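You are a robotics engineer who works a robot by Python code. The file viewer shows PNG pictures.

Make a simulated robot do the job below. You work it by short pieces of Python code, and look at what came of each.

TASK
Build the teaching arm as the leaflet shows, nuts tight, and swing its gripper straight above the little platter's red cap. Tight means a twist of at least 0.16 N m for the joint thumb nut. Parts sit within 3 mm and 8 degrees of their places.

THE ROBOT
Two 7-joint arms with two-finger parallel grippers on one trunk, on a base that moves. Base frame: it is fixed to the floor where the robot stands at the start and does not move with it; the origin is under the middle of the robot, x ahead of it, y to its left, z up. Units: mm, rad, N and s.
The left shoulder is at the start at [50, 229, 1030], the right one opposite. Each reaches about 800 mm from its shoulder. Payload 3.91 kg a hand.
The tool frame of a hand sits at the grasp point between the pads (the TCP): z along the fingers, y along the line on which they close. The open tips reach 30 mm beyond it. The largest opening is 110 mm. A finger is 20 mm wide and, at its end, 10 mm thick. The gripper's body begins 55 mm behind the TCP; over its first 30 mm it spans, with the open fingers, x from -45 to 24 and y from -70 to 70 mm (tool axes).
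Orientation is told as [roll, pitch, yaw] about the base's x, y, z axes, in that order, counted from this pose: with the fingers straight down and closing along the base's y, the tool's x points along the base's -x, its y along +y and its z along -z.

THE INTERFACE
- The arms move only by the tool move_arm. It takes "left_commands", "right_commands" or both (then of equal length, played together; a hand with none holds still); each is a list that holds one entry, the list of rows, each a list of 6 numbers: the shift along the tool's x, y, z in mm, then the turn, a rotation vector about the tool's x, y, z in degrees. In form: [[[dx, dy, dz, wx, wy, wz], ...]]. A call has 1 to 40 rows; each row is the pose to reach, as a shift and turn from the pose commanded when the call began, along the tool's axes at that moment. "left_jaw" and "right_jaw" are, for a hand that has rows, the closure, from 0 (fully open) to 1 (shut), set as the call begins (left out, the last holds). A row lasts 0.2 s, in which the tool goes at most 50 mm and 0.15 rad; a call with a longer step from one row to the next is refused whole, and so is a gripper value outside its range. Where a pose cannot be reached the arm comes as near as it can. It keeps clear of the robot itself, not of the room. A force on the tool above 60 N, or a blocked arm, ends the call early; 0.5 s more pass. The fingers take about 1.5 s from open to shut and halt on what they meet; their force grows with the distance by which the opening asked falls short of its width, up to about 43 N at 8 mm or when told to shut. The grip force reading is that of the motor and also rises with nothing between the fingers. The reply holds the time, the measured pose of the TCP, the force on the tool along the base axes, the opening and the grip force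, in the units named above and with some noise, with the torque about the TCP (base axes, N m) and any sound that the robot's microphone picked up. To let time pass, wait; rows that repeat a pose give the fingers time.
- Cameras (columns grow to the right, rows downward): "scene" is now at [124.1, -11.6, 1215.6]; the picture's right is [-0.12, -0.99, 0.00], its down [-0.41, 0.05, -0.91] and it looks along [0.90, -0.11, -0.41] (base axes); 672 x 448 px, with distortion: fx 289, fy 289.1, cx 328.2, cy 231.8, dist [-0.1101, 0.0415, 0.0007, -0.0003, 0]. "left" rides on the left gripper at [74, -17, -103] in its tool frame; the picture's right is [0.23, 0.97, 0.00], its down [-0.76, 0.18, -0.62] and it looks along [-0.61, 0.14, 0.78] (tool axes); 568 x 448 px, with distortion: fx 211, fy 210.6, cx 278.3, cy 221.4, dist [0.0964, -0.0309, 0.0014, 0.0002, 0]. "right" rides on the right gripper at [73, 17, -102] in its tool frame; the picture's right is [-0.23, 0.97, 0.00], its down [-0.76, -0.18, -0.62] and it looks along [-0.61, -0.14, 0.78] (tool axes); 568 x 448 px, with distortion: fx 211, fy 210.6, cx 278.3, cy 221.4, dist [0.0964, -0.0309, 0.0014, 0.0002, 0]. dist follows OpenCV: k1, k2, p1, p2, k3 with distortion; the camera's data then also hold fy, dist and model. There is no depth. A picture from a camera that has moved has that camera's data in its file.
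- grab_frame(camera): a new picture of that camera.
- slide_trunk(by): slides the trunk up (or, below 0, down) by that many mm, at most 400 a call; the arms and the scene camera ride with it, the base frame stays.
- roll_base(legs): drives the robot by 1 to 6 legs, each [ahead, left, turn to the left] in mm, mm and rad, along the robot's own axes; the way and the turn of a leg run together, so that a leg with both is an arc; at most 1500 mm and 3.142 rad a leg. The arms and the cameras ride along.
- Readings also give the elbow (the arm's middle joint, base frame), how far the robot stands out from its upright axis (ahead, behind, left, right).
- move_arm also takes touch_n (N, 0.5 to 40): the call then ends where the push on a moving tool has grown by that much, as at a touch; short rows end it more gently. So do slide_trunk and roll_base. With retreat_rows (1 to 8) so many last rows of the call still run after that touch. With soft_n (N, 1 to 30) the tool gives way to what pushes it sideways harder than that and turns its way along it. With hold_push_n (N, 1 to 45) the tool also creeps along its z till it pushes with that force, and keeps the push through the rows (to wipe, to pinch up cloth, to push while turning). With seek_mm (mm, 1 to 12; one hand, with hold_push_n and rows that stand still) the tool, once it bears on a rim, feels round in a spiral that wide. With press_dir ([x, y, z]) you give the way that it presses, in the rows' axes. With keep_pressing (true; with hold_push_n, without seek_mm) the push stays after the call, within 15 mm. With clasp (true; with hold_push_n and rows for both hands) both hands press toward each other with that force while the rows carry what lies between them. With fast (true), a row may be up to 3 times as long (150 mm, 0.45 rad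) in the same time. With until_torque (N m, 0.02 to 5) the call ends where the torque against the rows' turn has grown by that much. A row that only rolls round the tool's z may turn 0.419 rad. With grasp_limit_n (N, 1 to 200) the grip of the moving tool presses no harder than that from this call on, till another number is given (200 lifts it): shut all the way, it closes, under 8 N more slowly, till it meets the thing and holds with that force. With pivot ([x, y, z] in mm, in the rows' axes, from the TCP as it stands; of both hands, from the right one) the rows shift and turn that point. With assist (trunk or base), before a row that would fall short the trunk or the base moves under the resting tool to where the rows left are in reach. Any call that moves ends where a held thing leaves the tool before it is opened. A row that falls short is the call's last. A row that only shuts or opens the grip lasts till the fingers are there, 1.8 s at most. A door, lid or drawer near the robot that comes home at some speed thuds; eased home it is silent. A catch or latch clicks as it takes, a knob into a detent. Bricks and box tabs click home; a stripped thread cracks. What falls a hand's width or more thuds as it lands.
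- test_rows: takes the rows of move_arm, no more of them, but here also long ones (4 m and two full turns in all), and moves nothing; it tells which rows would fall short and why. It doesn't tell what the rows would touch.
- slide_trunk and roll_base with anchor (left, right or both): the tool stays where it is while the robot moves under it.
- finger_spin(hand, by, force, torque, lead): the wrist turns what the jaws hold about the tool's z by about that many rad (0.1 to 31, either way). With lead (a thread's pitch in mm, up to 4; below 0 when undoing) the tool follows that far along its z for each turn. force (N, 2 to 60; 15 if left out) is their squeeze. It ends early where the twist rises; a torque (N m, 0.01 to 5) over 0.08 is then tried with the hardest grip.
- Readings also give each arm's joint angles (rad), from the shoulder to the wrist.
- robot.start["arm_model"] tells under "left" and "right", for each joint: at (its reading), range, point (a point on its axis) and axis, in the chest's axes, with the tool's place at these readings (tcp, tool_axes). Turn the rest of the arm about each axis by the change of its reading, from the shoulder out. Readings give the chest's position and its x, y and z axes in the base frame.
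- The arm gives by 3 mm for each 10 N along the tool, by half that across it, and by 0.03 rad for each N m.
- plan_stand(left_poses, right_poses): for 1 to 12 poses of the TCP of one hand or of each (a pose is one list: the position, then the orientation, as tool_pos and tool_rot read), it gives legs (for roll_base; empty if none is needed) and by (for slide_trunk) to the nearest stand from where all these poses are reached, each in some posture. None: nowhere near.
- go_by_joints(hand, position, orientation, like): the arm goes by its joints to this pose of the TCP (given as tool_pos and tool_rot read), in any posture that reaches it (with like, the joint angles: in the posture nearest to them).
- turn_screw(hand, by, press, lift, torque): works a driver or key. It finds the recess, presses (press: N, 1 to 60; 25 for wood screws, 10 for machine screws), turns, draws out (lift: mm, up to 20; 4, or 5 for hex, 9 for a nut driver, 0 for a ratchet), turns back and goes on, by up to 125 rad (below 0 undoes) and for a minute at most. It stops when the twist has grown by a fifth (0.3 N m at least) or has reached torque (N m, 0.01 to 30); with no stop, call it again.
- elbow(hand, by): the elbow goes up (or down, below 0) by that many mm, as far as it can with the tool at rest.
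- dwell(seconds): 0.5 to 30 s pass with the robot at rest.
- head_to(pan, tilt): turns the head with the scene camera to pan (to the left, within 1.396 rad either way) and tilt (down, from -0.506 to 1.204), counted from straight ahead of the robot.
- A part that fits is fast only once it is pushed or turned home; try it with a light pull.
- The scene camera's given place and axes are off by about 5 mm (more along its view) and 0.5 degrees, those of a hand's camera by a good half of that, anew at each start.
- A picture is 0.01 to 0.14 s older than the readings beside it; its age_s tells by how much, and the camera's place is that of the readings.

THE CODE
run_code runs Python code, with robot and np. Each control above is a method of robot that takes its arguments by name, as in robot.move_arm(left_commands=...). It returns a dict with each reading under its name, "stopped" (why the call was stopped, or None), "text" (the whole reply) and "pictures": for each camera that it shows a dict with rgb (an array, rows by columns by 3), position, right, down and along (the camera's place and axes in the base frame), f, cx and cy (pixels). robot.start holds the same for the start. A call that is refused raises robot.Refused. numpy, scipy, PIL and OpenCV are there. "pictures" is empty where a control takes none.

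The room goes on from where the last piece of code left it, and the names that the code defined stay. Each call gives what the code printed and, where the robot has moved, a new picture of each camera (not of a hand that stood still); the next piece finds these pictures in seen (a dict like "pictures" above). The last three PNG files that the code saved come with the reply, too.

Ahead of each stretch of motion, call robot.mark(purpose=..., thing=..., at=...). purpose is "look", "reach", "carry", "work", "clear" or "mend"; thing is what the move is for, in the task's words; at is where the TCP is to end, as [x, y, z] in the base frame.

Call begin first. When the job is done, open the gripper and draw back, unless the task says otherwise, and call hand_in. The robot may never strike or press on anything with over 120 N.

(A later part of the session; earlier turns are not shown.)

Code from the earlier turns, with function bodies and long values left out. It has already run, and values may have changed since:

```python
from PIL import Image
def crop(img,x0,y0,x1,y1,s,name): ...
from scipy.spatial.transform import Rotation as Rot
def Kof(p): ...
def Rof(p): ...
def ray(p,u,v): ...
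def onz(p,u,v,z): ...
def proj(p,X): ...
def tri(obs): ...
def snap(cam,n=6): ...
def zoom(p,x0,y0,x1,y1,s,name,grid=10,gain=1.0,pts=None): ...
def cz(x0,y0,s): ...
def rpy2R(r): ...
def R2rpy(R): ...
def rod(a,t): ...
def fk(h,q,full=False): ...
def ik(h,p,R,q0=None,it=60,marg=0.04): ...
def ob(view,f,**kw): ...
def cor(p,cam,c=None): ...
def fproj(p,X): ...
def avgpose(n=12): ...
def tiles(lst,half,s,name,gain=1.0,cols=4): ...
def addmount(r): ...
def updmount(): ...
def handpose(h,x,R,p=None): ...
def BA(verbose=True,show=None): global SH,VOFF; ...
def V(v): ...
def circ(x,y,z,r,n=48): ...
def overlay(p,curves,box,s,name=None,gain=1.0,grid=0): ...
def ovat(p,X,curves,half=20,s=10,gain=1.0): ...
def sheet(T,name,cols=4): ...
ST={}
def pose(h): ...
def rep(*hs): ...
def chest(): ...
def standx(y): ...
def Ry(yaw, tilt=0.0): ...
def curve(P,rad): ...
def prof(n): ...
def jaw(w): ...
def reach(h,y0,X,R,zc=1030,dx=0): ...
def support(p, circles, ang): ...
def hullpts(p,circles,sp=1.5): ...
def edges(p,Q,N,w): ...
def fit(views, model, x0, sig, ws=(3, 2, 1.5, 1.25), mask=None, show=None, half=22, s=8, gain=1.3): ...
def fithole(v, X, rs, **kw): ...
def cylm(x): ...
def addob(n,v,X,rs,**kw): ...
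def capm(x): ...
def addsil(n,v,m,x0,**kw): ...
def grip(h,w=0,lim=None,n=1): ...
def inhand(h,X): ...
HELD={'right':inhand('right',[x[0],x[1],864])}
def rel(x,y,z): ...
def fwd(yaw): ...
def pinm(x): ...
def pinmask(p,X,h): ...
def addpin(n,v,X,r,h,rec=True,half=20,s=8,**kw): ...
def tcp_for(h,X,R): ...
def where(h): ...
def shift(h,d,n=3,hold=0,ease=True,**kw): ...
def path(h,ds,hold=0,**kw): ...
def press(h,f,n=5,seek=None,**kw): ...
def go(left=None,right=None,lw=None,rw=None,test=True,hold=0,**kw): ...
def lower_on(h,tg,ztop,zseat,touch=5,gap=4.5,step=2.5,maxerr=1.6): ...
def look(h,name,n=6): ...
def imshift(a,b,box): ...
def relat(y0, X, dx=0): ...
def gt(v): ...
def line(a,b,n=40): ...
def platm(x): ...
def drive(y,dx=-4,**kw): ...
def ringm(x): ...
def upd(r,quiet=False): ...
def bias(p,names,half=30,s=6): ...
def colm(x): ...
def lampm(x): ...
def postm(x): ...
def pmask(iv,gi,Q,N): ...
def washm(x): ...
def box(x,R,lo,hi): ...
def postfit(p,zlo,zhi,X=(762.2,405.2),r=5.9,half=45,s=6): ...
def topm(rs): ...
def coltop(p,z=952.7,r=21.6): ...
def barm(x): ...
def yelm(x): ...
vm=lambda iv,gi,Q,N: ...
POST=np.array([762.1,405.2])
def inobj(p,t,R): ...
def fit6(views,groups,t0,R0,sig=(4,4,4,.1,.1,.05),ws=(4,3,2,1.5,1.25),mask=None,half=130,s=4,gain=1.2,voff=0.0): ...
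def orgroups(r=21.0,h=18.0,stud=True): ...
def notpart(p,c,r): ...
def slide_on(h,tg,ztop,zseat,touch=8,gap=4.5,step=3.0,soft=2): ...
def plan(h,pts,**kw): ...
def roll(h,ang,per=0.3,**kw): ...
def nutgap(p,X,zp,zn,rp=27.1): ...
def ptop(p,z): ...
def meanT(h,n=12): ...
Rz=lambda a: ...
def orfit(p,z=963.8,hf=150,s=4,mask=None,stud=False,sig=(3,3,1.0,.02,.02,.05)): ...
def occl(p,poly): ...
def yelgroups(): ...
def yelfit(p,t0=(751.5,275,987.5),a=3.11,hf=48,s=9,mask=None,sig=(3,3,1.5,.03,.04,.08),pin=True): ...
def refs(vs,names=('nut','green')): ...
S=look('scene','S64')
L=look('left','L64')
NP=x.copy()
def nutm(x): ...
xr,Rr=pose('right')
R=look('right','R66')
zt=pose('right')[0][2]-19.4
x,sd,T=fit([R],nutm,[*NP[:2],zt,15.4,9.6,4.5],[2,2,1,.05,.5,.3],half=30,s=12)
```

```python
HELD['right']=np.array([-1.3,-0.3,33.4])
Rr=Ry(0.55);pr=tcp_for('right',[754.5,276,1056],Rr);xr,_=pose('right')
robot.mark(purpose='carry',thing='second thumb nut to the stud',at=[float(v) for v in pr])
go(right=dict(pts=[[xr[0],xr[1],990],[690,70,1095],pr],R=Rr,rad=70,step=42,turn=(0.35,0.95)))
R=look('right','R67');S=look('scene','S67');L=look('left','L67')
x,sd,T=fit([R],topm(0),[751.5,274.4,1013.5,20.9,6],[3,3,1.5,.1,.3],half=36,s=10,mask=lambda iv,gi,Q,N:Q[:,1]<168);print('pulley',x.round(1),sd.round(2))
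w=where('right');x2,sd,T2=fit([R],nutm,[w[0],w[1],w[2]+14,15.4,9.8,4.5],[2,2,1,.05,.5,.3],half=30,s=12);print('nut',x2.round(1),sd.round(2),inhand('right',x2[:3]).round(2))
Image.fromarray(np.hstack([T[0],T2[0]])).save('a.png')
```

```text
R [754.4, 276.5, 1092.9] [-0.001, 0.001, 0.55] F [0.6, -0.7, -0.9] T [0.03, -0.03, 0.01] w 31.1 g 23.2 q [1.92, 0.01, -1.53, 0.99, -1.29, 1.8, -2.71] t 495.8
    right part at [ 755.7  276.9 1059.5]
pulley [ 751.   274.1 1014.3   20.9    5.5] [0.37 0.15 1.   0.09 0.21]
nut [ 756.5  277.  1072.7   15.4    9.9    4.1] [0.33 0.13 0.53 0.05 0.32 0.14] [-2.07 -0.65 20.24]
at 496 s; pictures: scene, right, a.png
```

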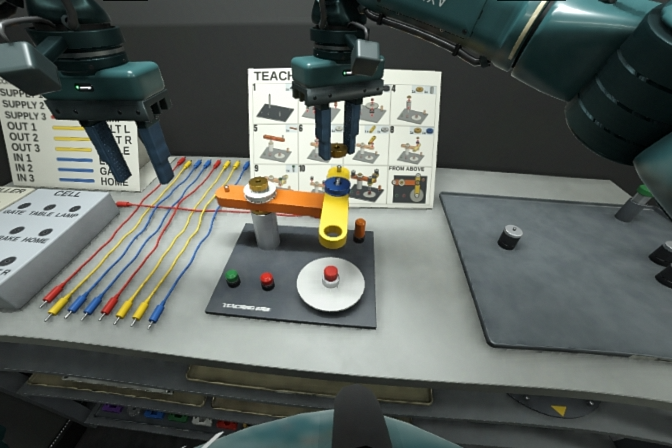

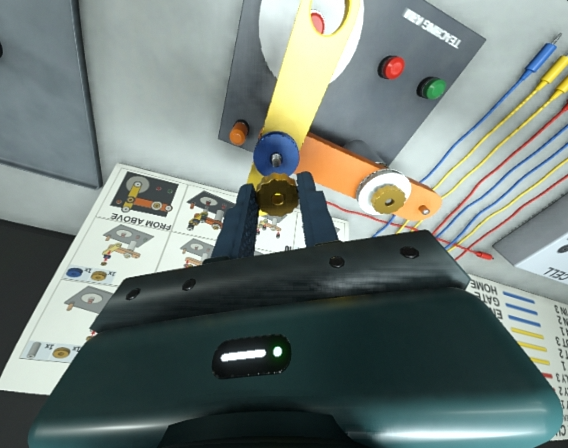

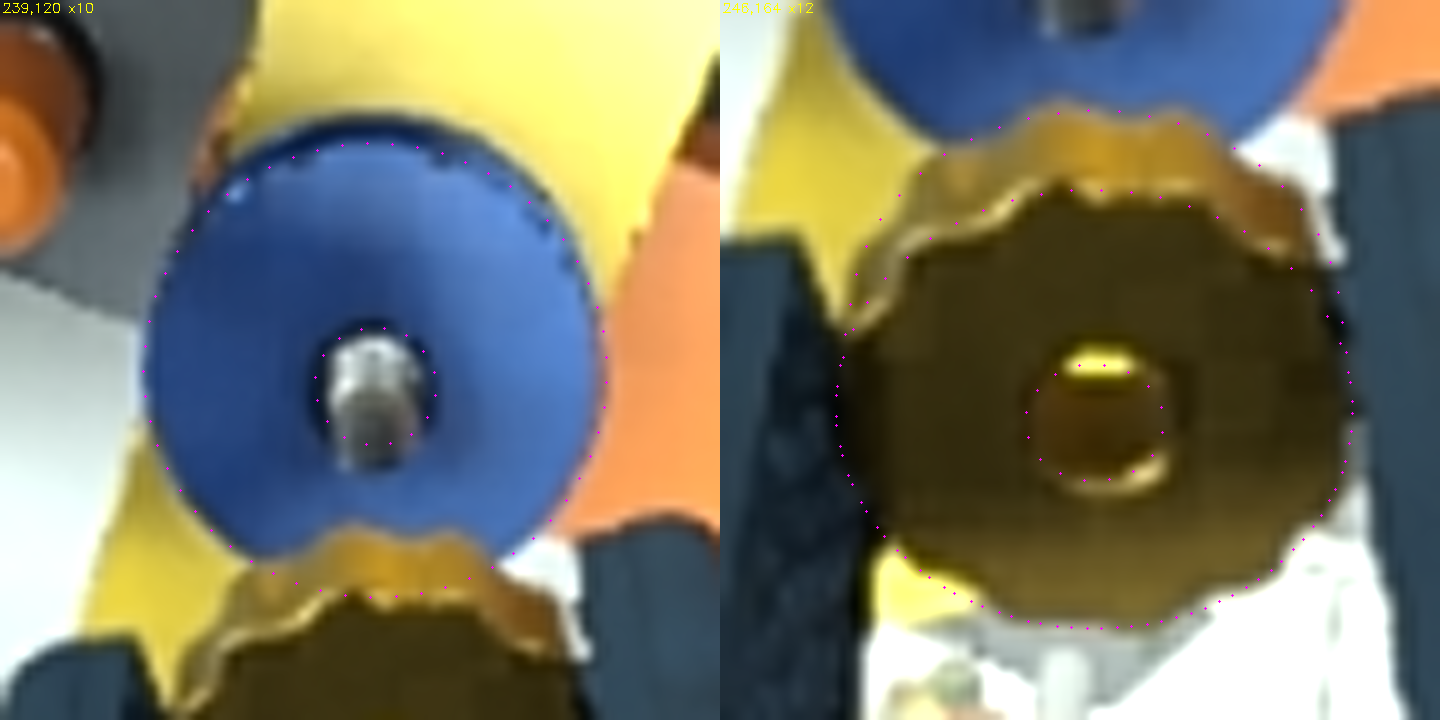

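```python
HELD['right']=np.array([-1.5,-0.3,33.5])
t,Ro,T=orfit(R,hf=120,s=4,mask=lambda iv,gi,Q,N:Q[:,0]>312)
t,Ro,T=yelfit(R,hf=130,s=4,mask=lambda iv,gi,Q,N:(Q[:,1]<130)&(Q[:,1]>3),pin=False,sig=(3,3,.3,.01,.01,.08))
RN=Rot.from_euler('x',0.018).as_matrix()@Ry(0.55);tg=tcp_for('right',[751.1,273.9,1029.5],RN)
robot.mark(purpose='carry',thing='second thumb nut onto the stud',at=[float(tg[0]),float(tg[1]),1056])
go(right=dict(pts=[tg+[0,0,10],tg],R=RN,step=8,rad=8))
R=look('right','R68');S=look('scene','S68');L=look('left','L68')
t,Ro,T=yelfit(R,hf=130,s=4,mask=lambda iv,gi,Q,N:(Q[:,1]<140)&(Q[:,1]>3),pin=False,sig=(3,3,.3,.01,.01,.08))
x,sd,T=fit([R],topm(0),[751.0,274.1,1014.3,20.9],[3,3,.5,.1],half=36,s=10,mask=lambda iv,gi,Q,N:Q[:,1]<176);print('pulley',x.round(1),sd.round(2))
Image.fromarray(np.hstack([T[0],overlay(S,[],(302,140,374,212),10,gain=1.1)])).save('c.png');Image.fromarray(overlay(L,[],(0,150,100,260),8,gain=1.1)).save('b.png')
```

```text
post [763.8 404.6 963.3] dir -1.635 axis [-0.002 -0.023  1.   ] stud base [755.5 275.8 978.4] shoulder [ 755.4  275.  1011.3] tip [ 755.4  274.7 1023.3] [0.78 0.37 0.92 0.01 0.01 0.  ]
yellow [751.7 275.1 987.4] dir 3.11 axis [-0.007 -0.01   1.   ] big [ 651.5  278.1 1000.8] pin [ 810.5  273.1 1001.8] tip [ 751.5  274.8 1024.4] [0.11 0.18 0.29 0.01 0.01 0.  ]
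R [748.8, 274.2, 1062.0] [0.018, -0.008, 0.552] F [1.4, 0.3, -0.9] T [-0.01, -0.02, -0.01] w 31.1 g 23.1 q [1.88, 0.07, -1.57, 1.12, -1.29, 1.71, -2.66] t 497.5
    right part at [ 750.1  275.4 1028.5]
yellow [751.4 276.7 987.5] dir 3.115 axis [-0.004 -0.011  1.   ] big [ 651.2  279.2 1001.1] pin [ 810.3  275.  1001.6] tip [ 751.3  276.3 1024.5] [0.1  0.19 0.29 0.01 0.01 0.  ]
pulley [ 748.   274.8 1014.1   20.8] [0.25 0.18 0.49 0.1 ]
at 498 s; pictures: scene, right, c.png, b.png
```

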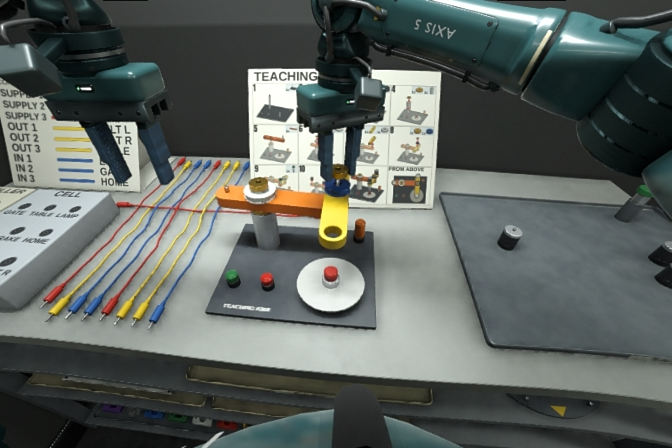

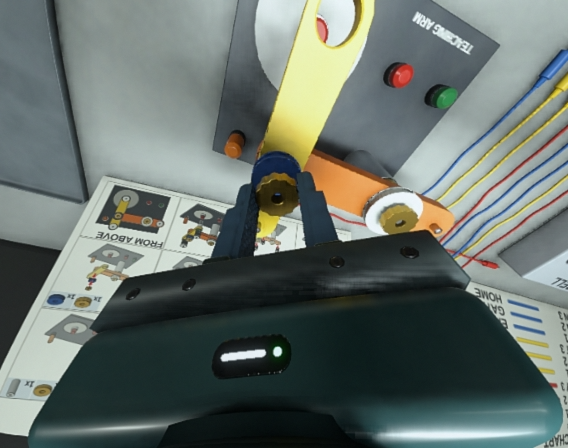

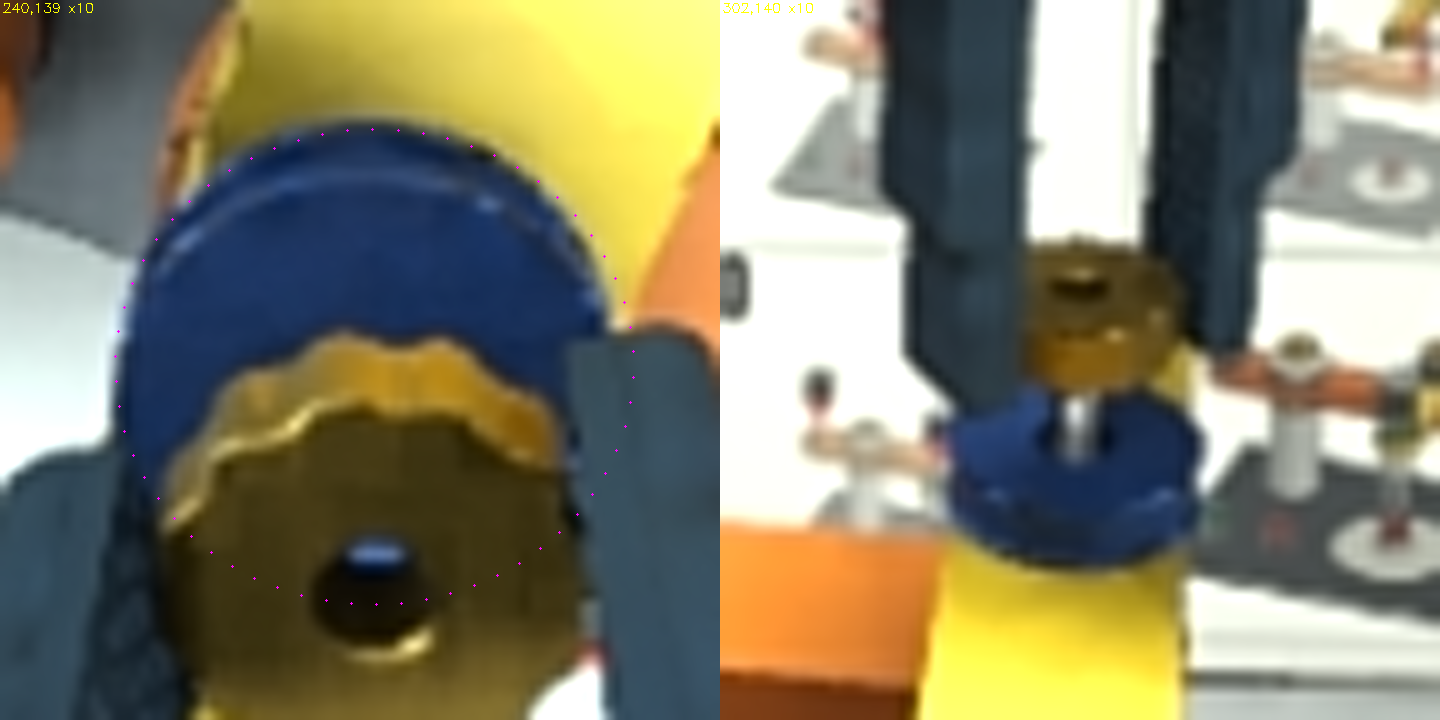

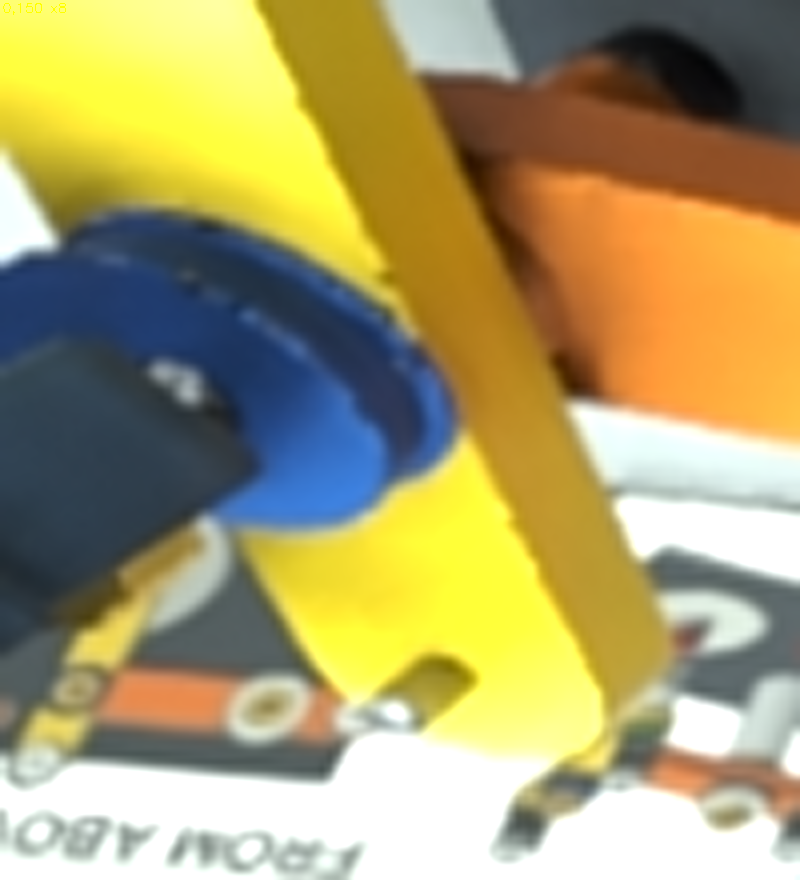

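```python
e=np.array([0.6,0.1,0]);path('right',[e+[0,0.018*z,-z] for z in np.arange(1.2,13,1.2)],touch_n=3)
R=look('right','R69');S=look('scene','S69')
Image.fromarray(np.hstack([overlay(R,[],(240,150,312,222),10,gain=1.4),overlay(S,[],(302,140,374,212),10,gain=1.1)])).save('c.png')
print(ST['text'])
```

```text
!! stopped in row 7 (right hand): the force on the tool changed by as much as was asked; the commanded pose now lies on the row's line, as far along as the tool got []
R [748.5, 274.6, 1055.6] [0.018, -0.006, 0.552] F [1.1, 0.3, -1.3] T [-0.01, 0.0, 0.0] w 31.1 g 22.9 q [1.87, 0.07, -1.57, 1.13, -1.3, 1.7, -2.66] t 499.4
   part at [ 749.8  275.7 1022.1]
time: 499.4
left_tool_pos: [659.9, 520.1, 1103.2]
left_tool_rot: [0.0, 0.003, -0.05]
left_force: [0.1, 0.0, -0.3]
left_wrist_torque: [0.0, 0.01, 0.0]
left_width: 51.8
left_grasp_force: 0.0
left_joint angles: [2.032, 0.99, -1.534, 1.831, -1.203, 1.904, -2.243]
left_elbow: [480.3, 737.0, 1187.7]
right_tool_pos: [748.5, 274.6, 1055.6]
right_tool_rot: [0.018, -0.006, 0.552]
right_force: [1.1, 0.3, -1.3]
right_wrist_torque: [-0.01, 0.0, 0.0]
right_width: 31.1
right_grasp_force: 22.9
right_joint angles: [1.873, 0.07, -1.569, 1.126, -1.295, 1.703, -2.655]
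right_elbow: [582.0, 23.1, 1197.4]
right joints allow a turn about the tool's z of: [6.109, -0.349]
trunk travel left (down, up): [-325.0, 178.0]
robot x, y, heading: [242.4, 273.9, -0.037]
stands out: [555.0, 295.0, 540.0, 295.0]
chest position: [244.4, 270.2, 1105.5]
chest axes: [[0.9992, -0.0396, -0.0001], [0.0396, 0.9992, 0.0], [0.0001, 0.0, 1.0]]
head pan, tilt: [0.082, 0.723]
stops so far: 1
stopped in row 7 (right hand): the force on the tool changed by as much as was asked; the commanded pose now lies on the row's line, as far along as the tool got
at 499 s; pictures: scene, right, c.png
```

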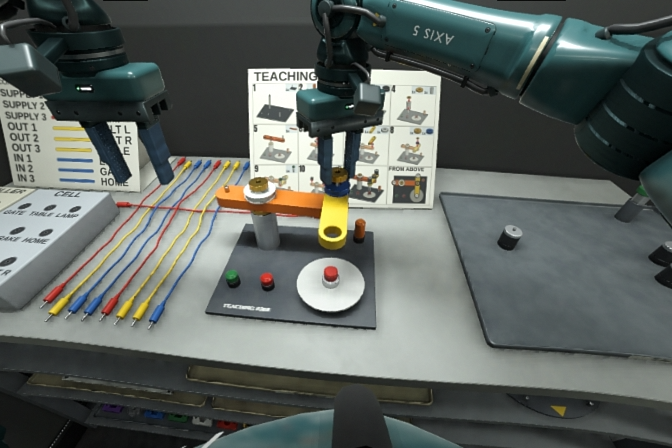

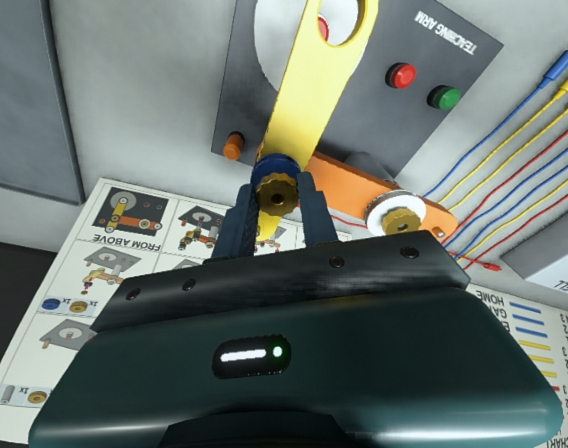

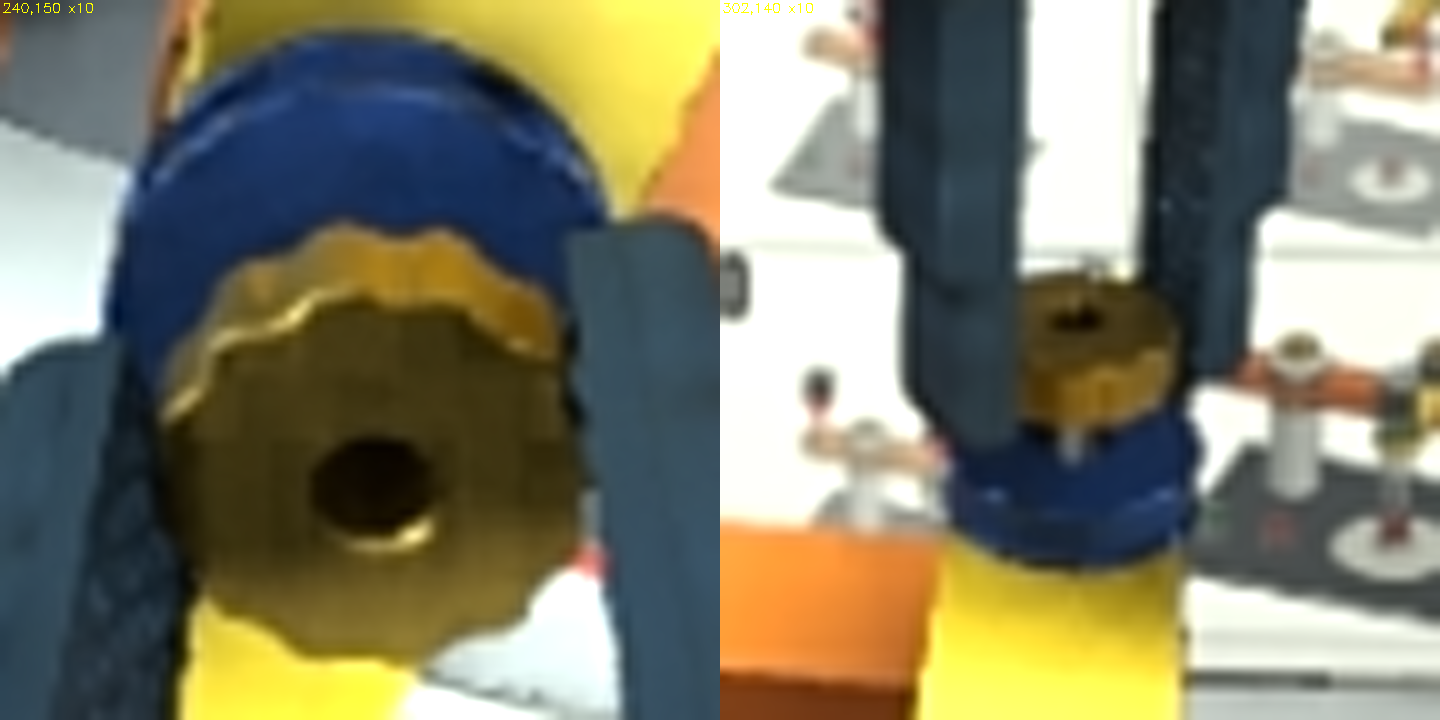

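```python
robot.mark(purpose='work',thing='second thumb nut',at=[748.5,274.6,1047])
r=roll('right',5.7,per=0.3,hold_push_n=4,soft_n=2,until_torque=0.13,pivot=[-1.5,-0.3,30])
print([l for l in r['text'].split('\n') if 'allow' in l])
R=look('right','R70');S=look('scene','S70')
Image.fromarray(np.hstack([overlay(R,[],(240,150,312,222),10,gain=1.4),overlay(S,[],(302,140,374,212),10,gain=1.1)])).save('c.png')
```

```text
R [748.4, 272.0, 1051.7] [0.008, -0.025, 1.129] F [-0.1, 0.5, 3.3] T [0.03, 0.09, 0.03] w 30.6 g 22.7 q [2.16, 0.01, -2.07, 1.15, -0.82, 1.41, 2.9] t 504.1
   part at [ 749.4  274.1 1018.2]
["right joints allow a turn about the tool's z of: [0.349, -5.934]"]
at 504 s; pictures: scene, right, c.png
```

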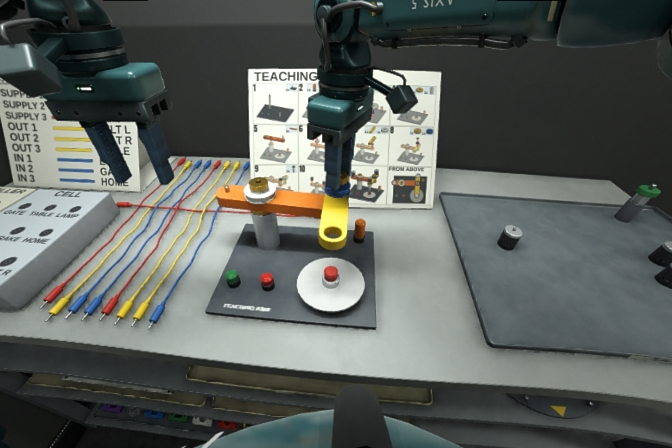

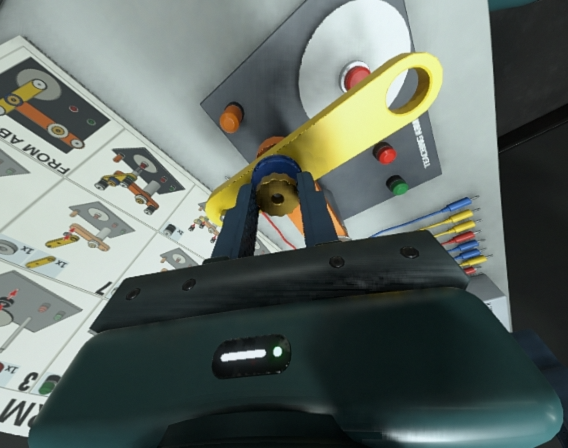

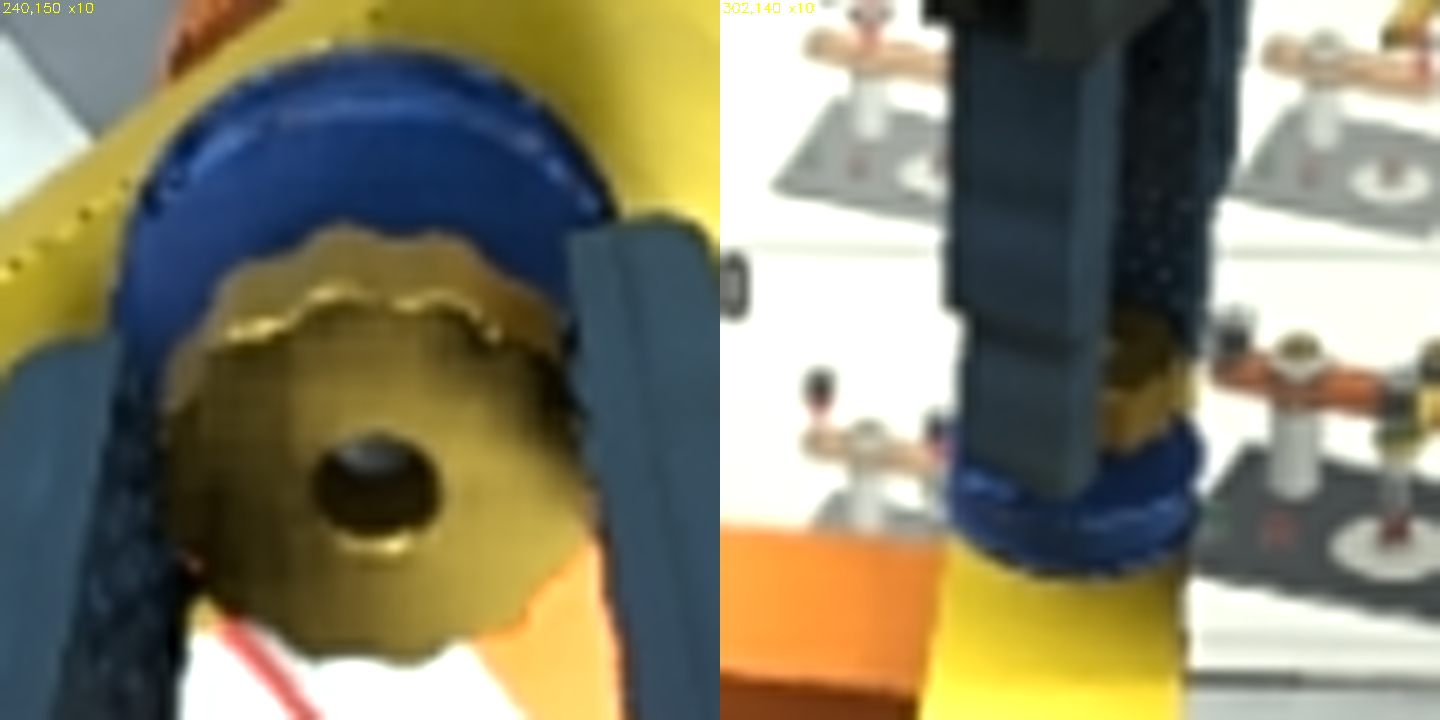

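```python
HELD['right']=None
def stroke(h,back,fwd,off=(0,0,0),push=3,ut=0.14,per=0.3):
    grip(h,40)
    n=int(np.ceil(back/0.40));u=np.arange(1,n+1)/n
    rows=[[float(off[0]*min(1,2*k)),float(off[1]*min(1,2*k)),float(off[2]*min(1,2*k)),0,0,float(-np.degrees(back*k))] for k in u]
    upd(robot.move_arm(**{h+'_commands':[rows]}));rep(h)
    grip(h,0,24)
    return roll(h,fwd,per=per,hold_push_n=push,soft_n=3,until_torque=ut,pivot=[0,0,30])
r=stroke('right',5.4,5.2,off=(-1.3,0,-0.8))
R=look('right','R71');S=look('scene','S71')
Image.fromarray(np.hstack([overlay(R,[],(240,150,312,222),10,gain=1.4),overlay(S,[],(302,140,374,212),10,gain=1.1)])).save('c.png')
```

```text
R [748.7, 272.6, 1050.8] [0.006, -0.018, 1.136] F [0.3, -0.3, 0.2] T [-0.03, -0.03, 0.01] w 39.7 g 0.0 q [2.16, 0.0, -2.08, 1.14, -0.82, 1.42, 2.9] t 504.6
R [749.4, 275.4, 1051.9] [0.022, -0.009, 0.253] F [0.2, -0.1, 0.2] T [-0.01, -0.01, 0.01] w 39.7 g 0.1 q [1.83, 0.08, -1.52, 1.14, -1.35, 1.72, -2.34] t 507.9
R [749.5, 275.0, 1051.9] [0.022, -0.007, 0.253] F [0.2, -0.1, -0.3] T [0.0, 0.04, -0.01] w 30.2 g 21.5 q [1.83, 0.08, -1.52, 1.14, -1.35, 1.72, -2.34] t 508.8
R [747.8, 273.8, 1050.1] [0.001, -0.019, 1.33] F [-0.3, -2.7, 3.1] T [0.05, 0.0, 0.07] w 30.2 g 20.8 q [2.06, 0.04, -1.91, 1.14, -0.99, 1.5, 2.77] t 513.3
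at 513 s; pictures: scene, right, c.png
```

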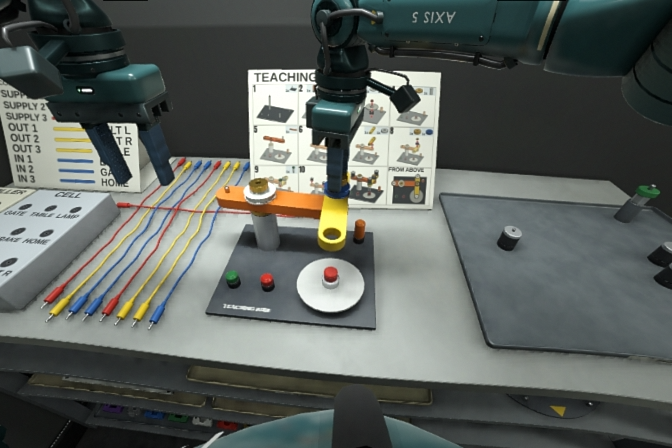

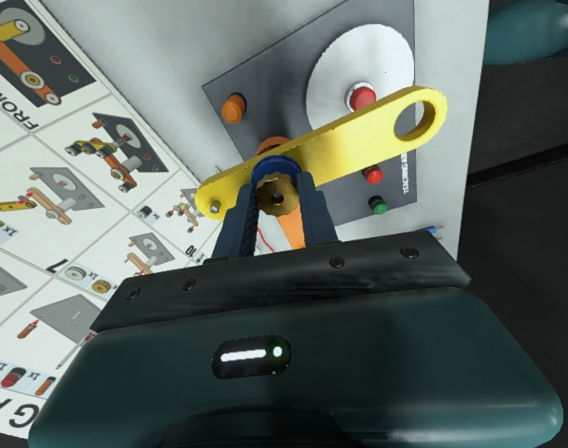

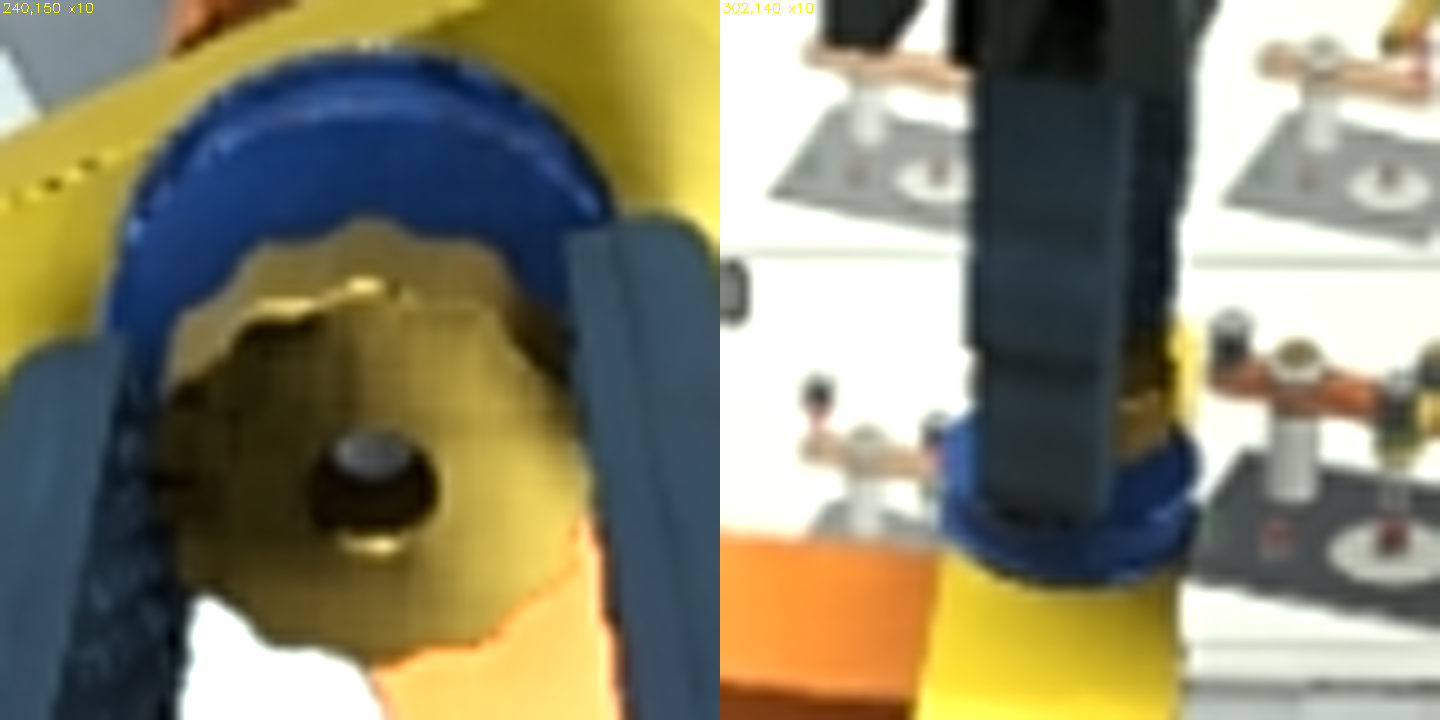

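```python
r=stroke('right',5.2,5.2,off=(-0.7,0,-0.6))
R=look('right','R72');S=look('scene','S72')
Image.fromarray(np.hstack([overlay(R,[],(240,150,312,222),10,gain=1.4),overlay(S,[],(302,140,374,212),10,gain=1.1)])).save('c.png')
```

```text
R [747.7, 273.9, 1050.1] [0.001, -0.02, 1.326] F [0.0, -0.1, 0.1] T [-0.03, -0.01, 0.0] w 40.5 g 0.0 q [2.06, 0.04, -1.91, 1.15, -0.99, 1.5, 2.78] t 514.2
R [748.3, 274.3, 1049.7] [0.021, -0.01, 0.255] F [0.4, -0.9, -0.4] T [0.01, 0.02, -0.01] w 40.5 g 0.0 q [1.8, 0.08, -1.48, 1.15, -1.4, 1.74, -2.34] t 517.3
R [748.3, 274.2, 1049.8] [0.02, -0.012, 0.254] F [0.7, -0.4, -0.4] T [-0.01, -0.03, -0.02] w 30.2 g 25.1 q [1.8, 0.08, -1.48, 1.15, -1.4, 1.74, -2.34] t 518.3
R [748.3, 273.8, 1049.3] [0.003, -0.026, 1.331] F [-1.3, 0.2, 2.6] T [0.01, 0.07, 0.05] w 30.2 g 25.5 q [2.0, 0.06, -1.8, 1.15, -1.09, 1.55, 2.81] t 523.0
at 523 s; pictures: scene, c.png
```

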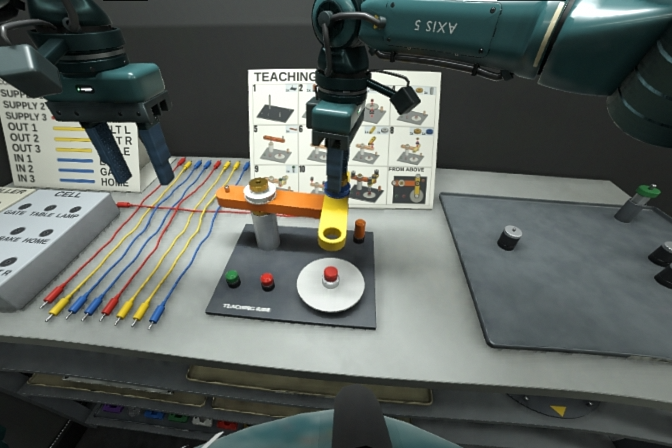

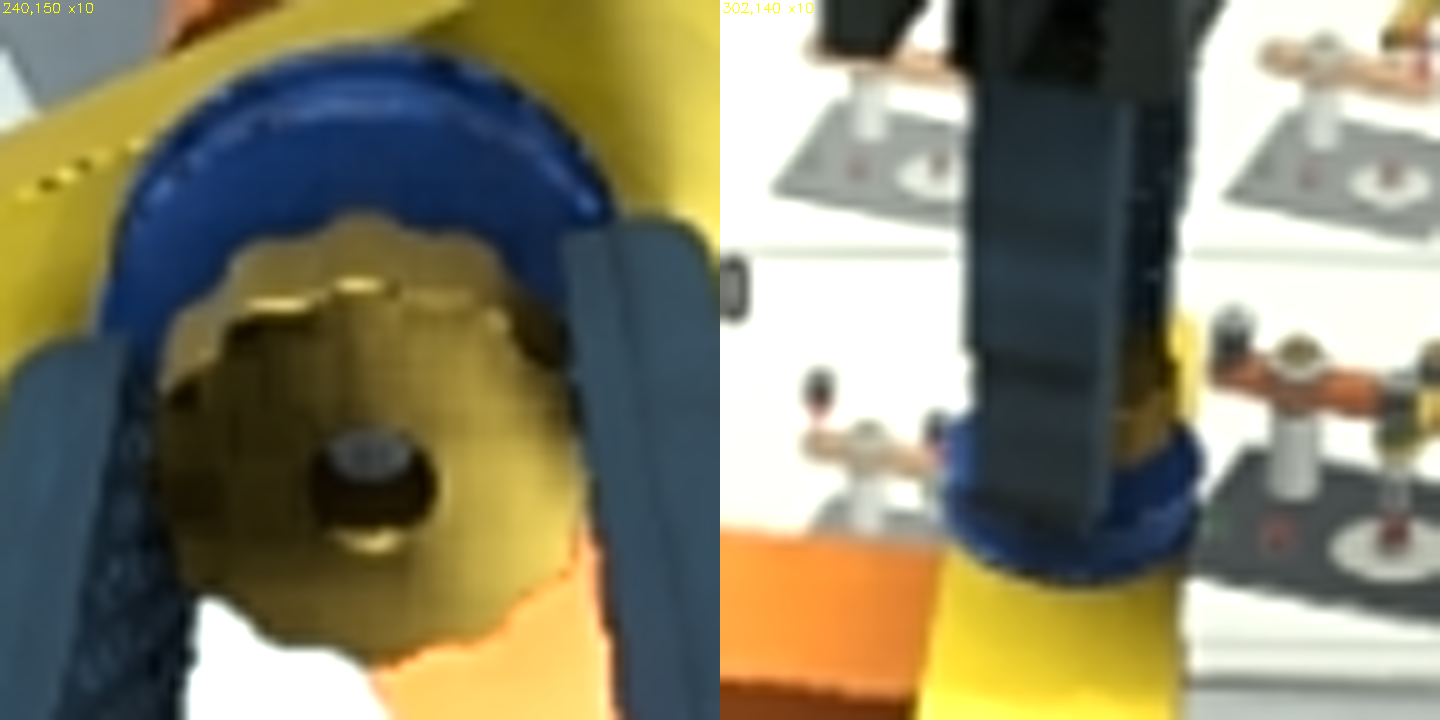

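```python
r=stroke('right',5.2,5.2,off=(-0.3,0,-0.3),per=0.26)
R=look('right','R73');S=look('scene','S73')
Image.fromarray(np.hstack([overlay(R,[],(240,150,312,222),10,gain=1.4),overlay(S,[],(302,140,374,212),10,gain=1.1)])).save('c.png')
```

```text
R [748.1, 274.3, 1047.2] [0.001, -0.024, 1.337] F [-0.3, -0.4, 0.6] T [0.0, -0.01, 0.03] w 40.2 g 0.1 q [1.99, 0.07, -1.8, 1.15, -1.1, 1.55, 2.8] t 523.6
R [748.4, 274.5, 1048.6] [0.025, -0.016, 0.258] F [0.0, -0.6, 0.0] T [0.0, -0.01, -0.01] w 40.2 g 0.1 q [1.78, 0.08, -1.45, 1.15, -1.42, 1.75, -2.33] t 526.6
R [748.9, 274.0, 1048.5] [0.018, -0.015, 0.255] F [-0.5, -0.3, -1.0] T [-0.19, 0.02, 0.03] w 30.6 g 20.8 q [1.78, 0.08, -1.46, 1.15, -1.42, 1.75, -2.33] t 527.6
R [748.3, 274.9, 1045.8] [-0.004, -0.026, 1.337] F [0.2, 2.5, 2.8] T [0.11, 0.08, 0.03] w 30.5 g 25.8 q [1.96, 0.08, -1.74, 1.16, -1.16, 1.58, 2.83] t 532.5
at 532 s; pictures: scene, c.png
```

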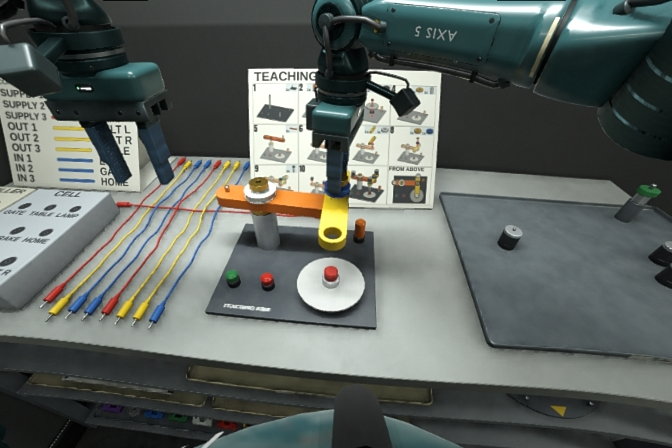

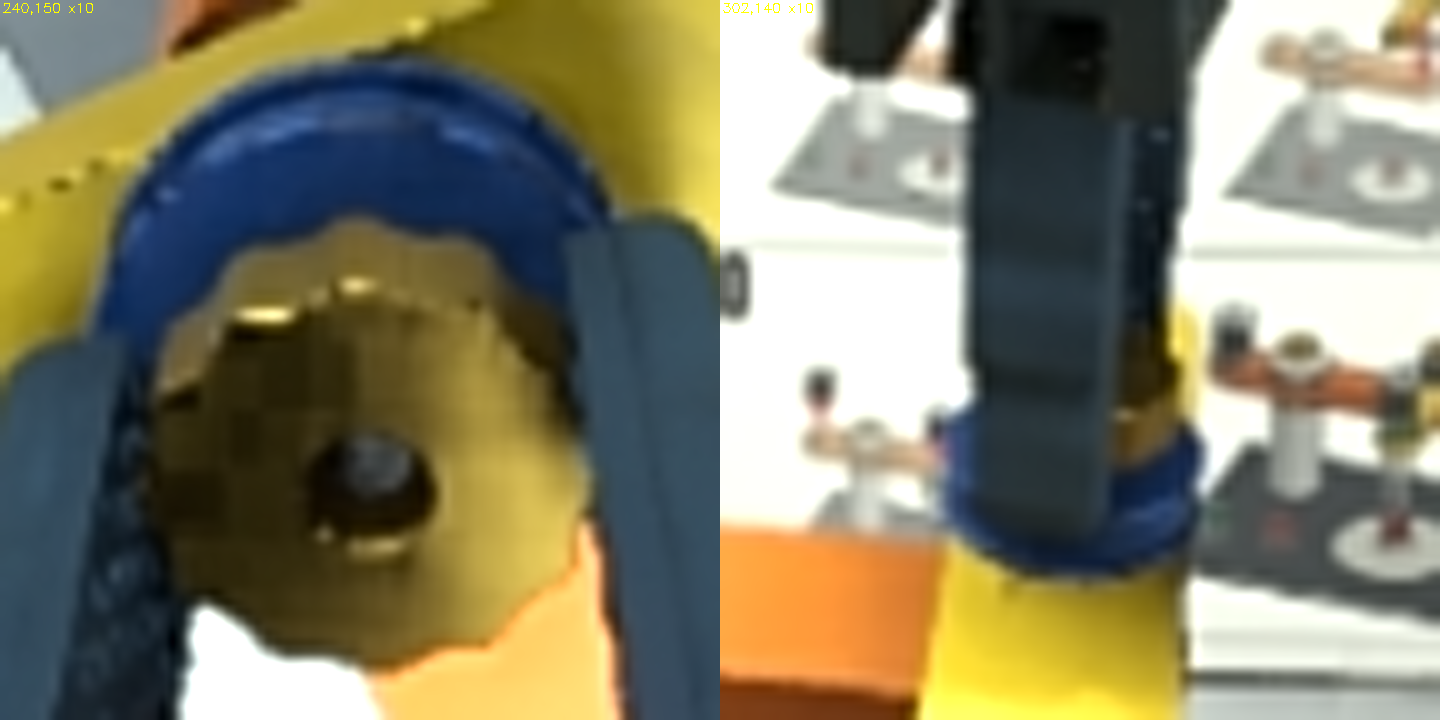

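```python
r=stroke('right',5.2,5.2,off=(-0.3,-0.3,-1.6),per=0.26)
R=look('right','R74');S=look('scene','S74')
Image.fromarray(np.hstack([overlay(R,[],(240,150,312,222),10,gain=1.4),overlay(S,[],(302,140,374,212),10,gain=1.1)])).save('c.png')
```

```text
R [749.0, 273.6, 1045.4] [-0.003, -0.028, 1.331] F [0.1, -0.4, 2.2] T [0.0, 0.06, 0.0] w 40.6 g 0.0 q [1.96, 0.08, -1.74, 1.16, -1.16, 1.58, 2.83] t 533.0
R [749.1, 274.4, 1046.3] [0.02, -0.02, 0.253] F [0.6, -0.4, 0.5] T [-0.01, -0.02, 0.01] w 40.6 g 0.0 q [1.76, 0.08, -1.42, 1.16, -1.46, 1.77, -2.32] t 536.0
R [748.9, 273.6, 1045.4] [0.022, -0.018, 0.253] F [-0.1, -2.4, 2.8] T [0.01, 0.01, 0.03] w 30.3 g 22.6 q [1.76, 0.08, -1.42, 1.16, -1.46, 1.77, -2.33] t 537.3
!! stopped in row 13 (right hand): the torque grew by the amount asked; the commanded pose is now the measured one []
R [748.5, 273.5, 1045.4] [-0.017, 0.023, -2.441] F [-0.4, -0.1, 1.2] T [0.01, 0.0, -0.08] w 30.3 g 23.2 q [1.82, 0.08, -1.51, 1.15, -1.37, 1.71, 0.36] t 542.3
at 542 s; pictures: scene, right, c.png
```

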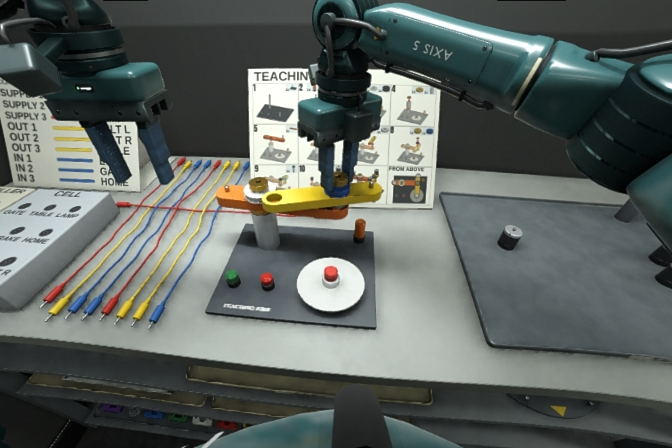

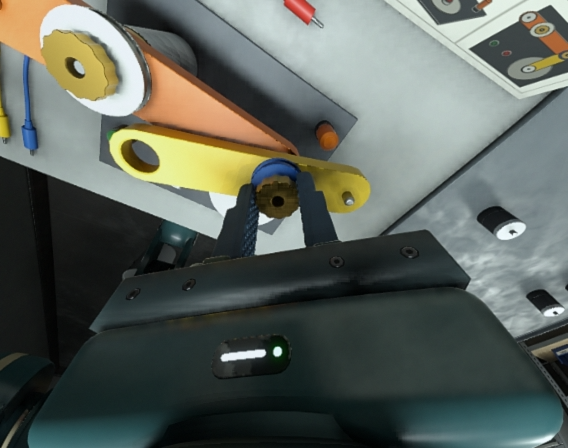

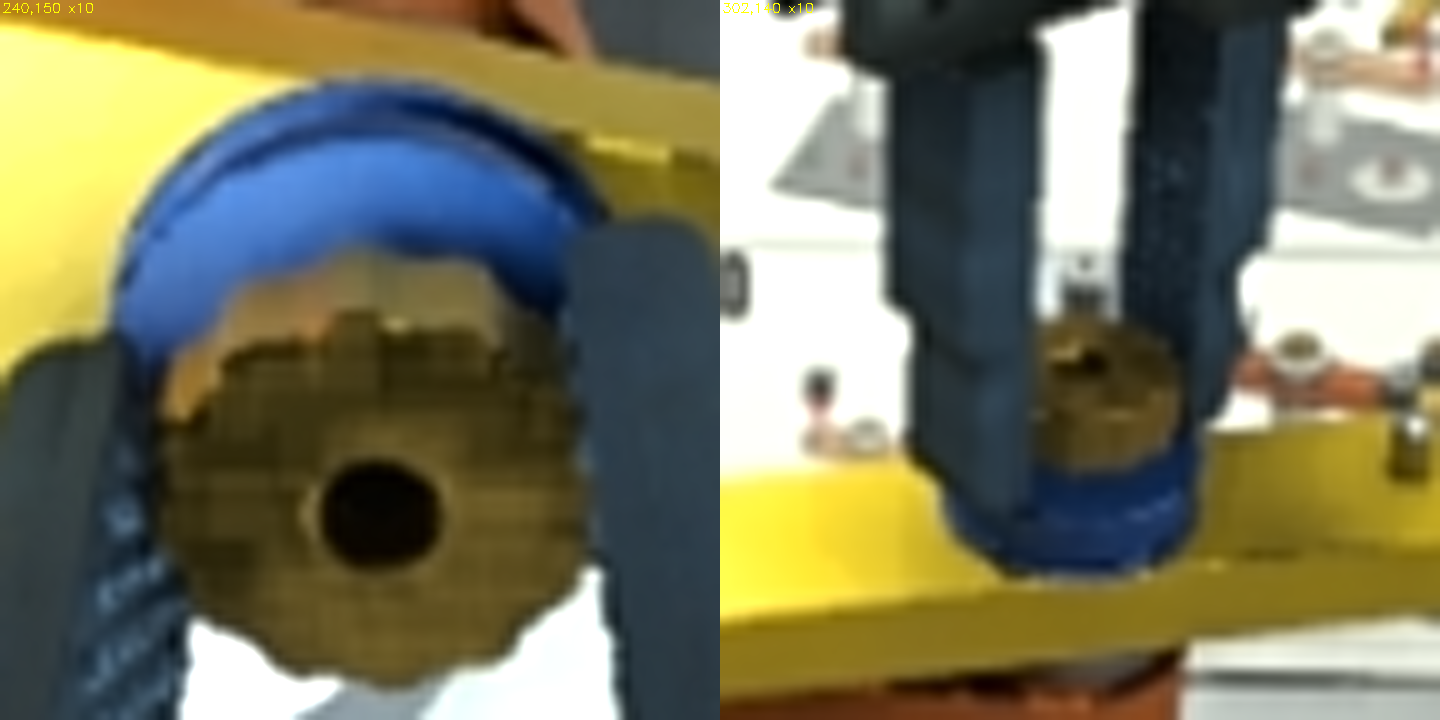

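```python
L=look('left','L74')
b=onz(R,141,156,1001.5);print('big hole',b.round(1),'dir',np.arctan2(b[1]-274,b[0]-750).round(3),'to post',np.linalg.norm(b[:2]-POST).round(1))
x,Rr=pose('right');w=x+Rr@np.array([0,0,17.5])
x2,sd,T2=fit([R],nutm,[w[0],w[1],w[2],15.4,9.8,4.5],[2,2,2,.05,.5,.3],half=30,s=12);print('nut',x2.round(1),sd.round(2),inhand('right',x2[:3]).round(2))
Image.fromarray(overlay(L,[],(0,110,160,260),7,gain=1.1)).save('b.png');Image.fromarray(overlay(S,[],(230,150,400,240),9,gain=1.1)).save('a.png')
```

```text
big hole [ 719.3  370.8 1001.5] dir 1.878 to post 54.9
nut [ 746.4  272.9 1027.6   15.4   10.     4.5] [0.37 0.18 0.62 0.05 0.33 0.13] [-2.39 -0.56 17.79]
at 542 s; pictures: b.png, a.png
```

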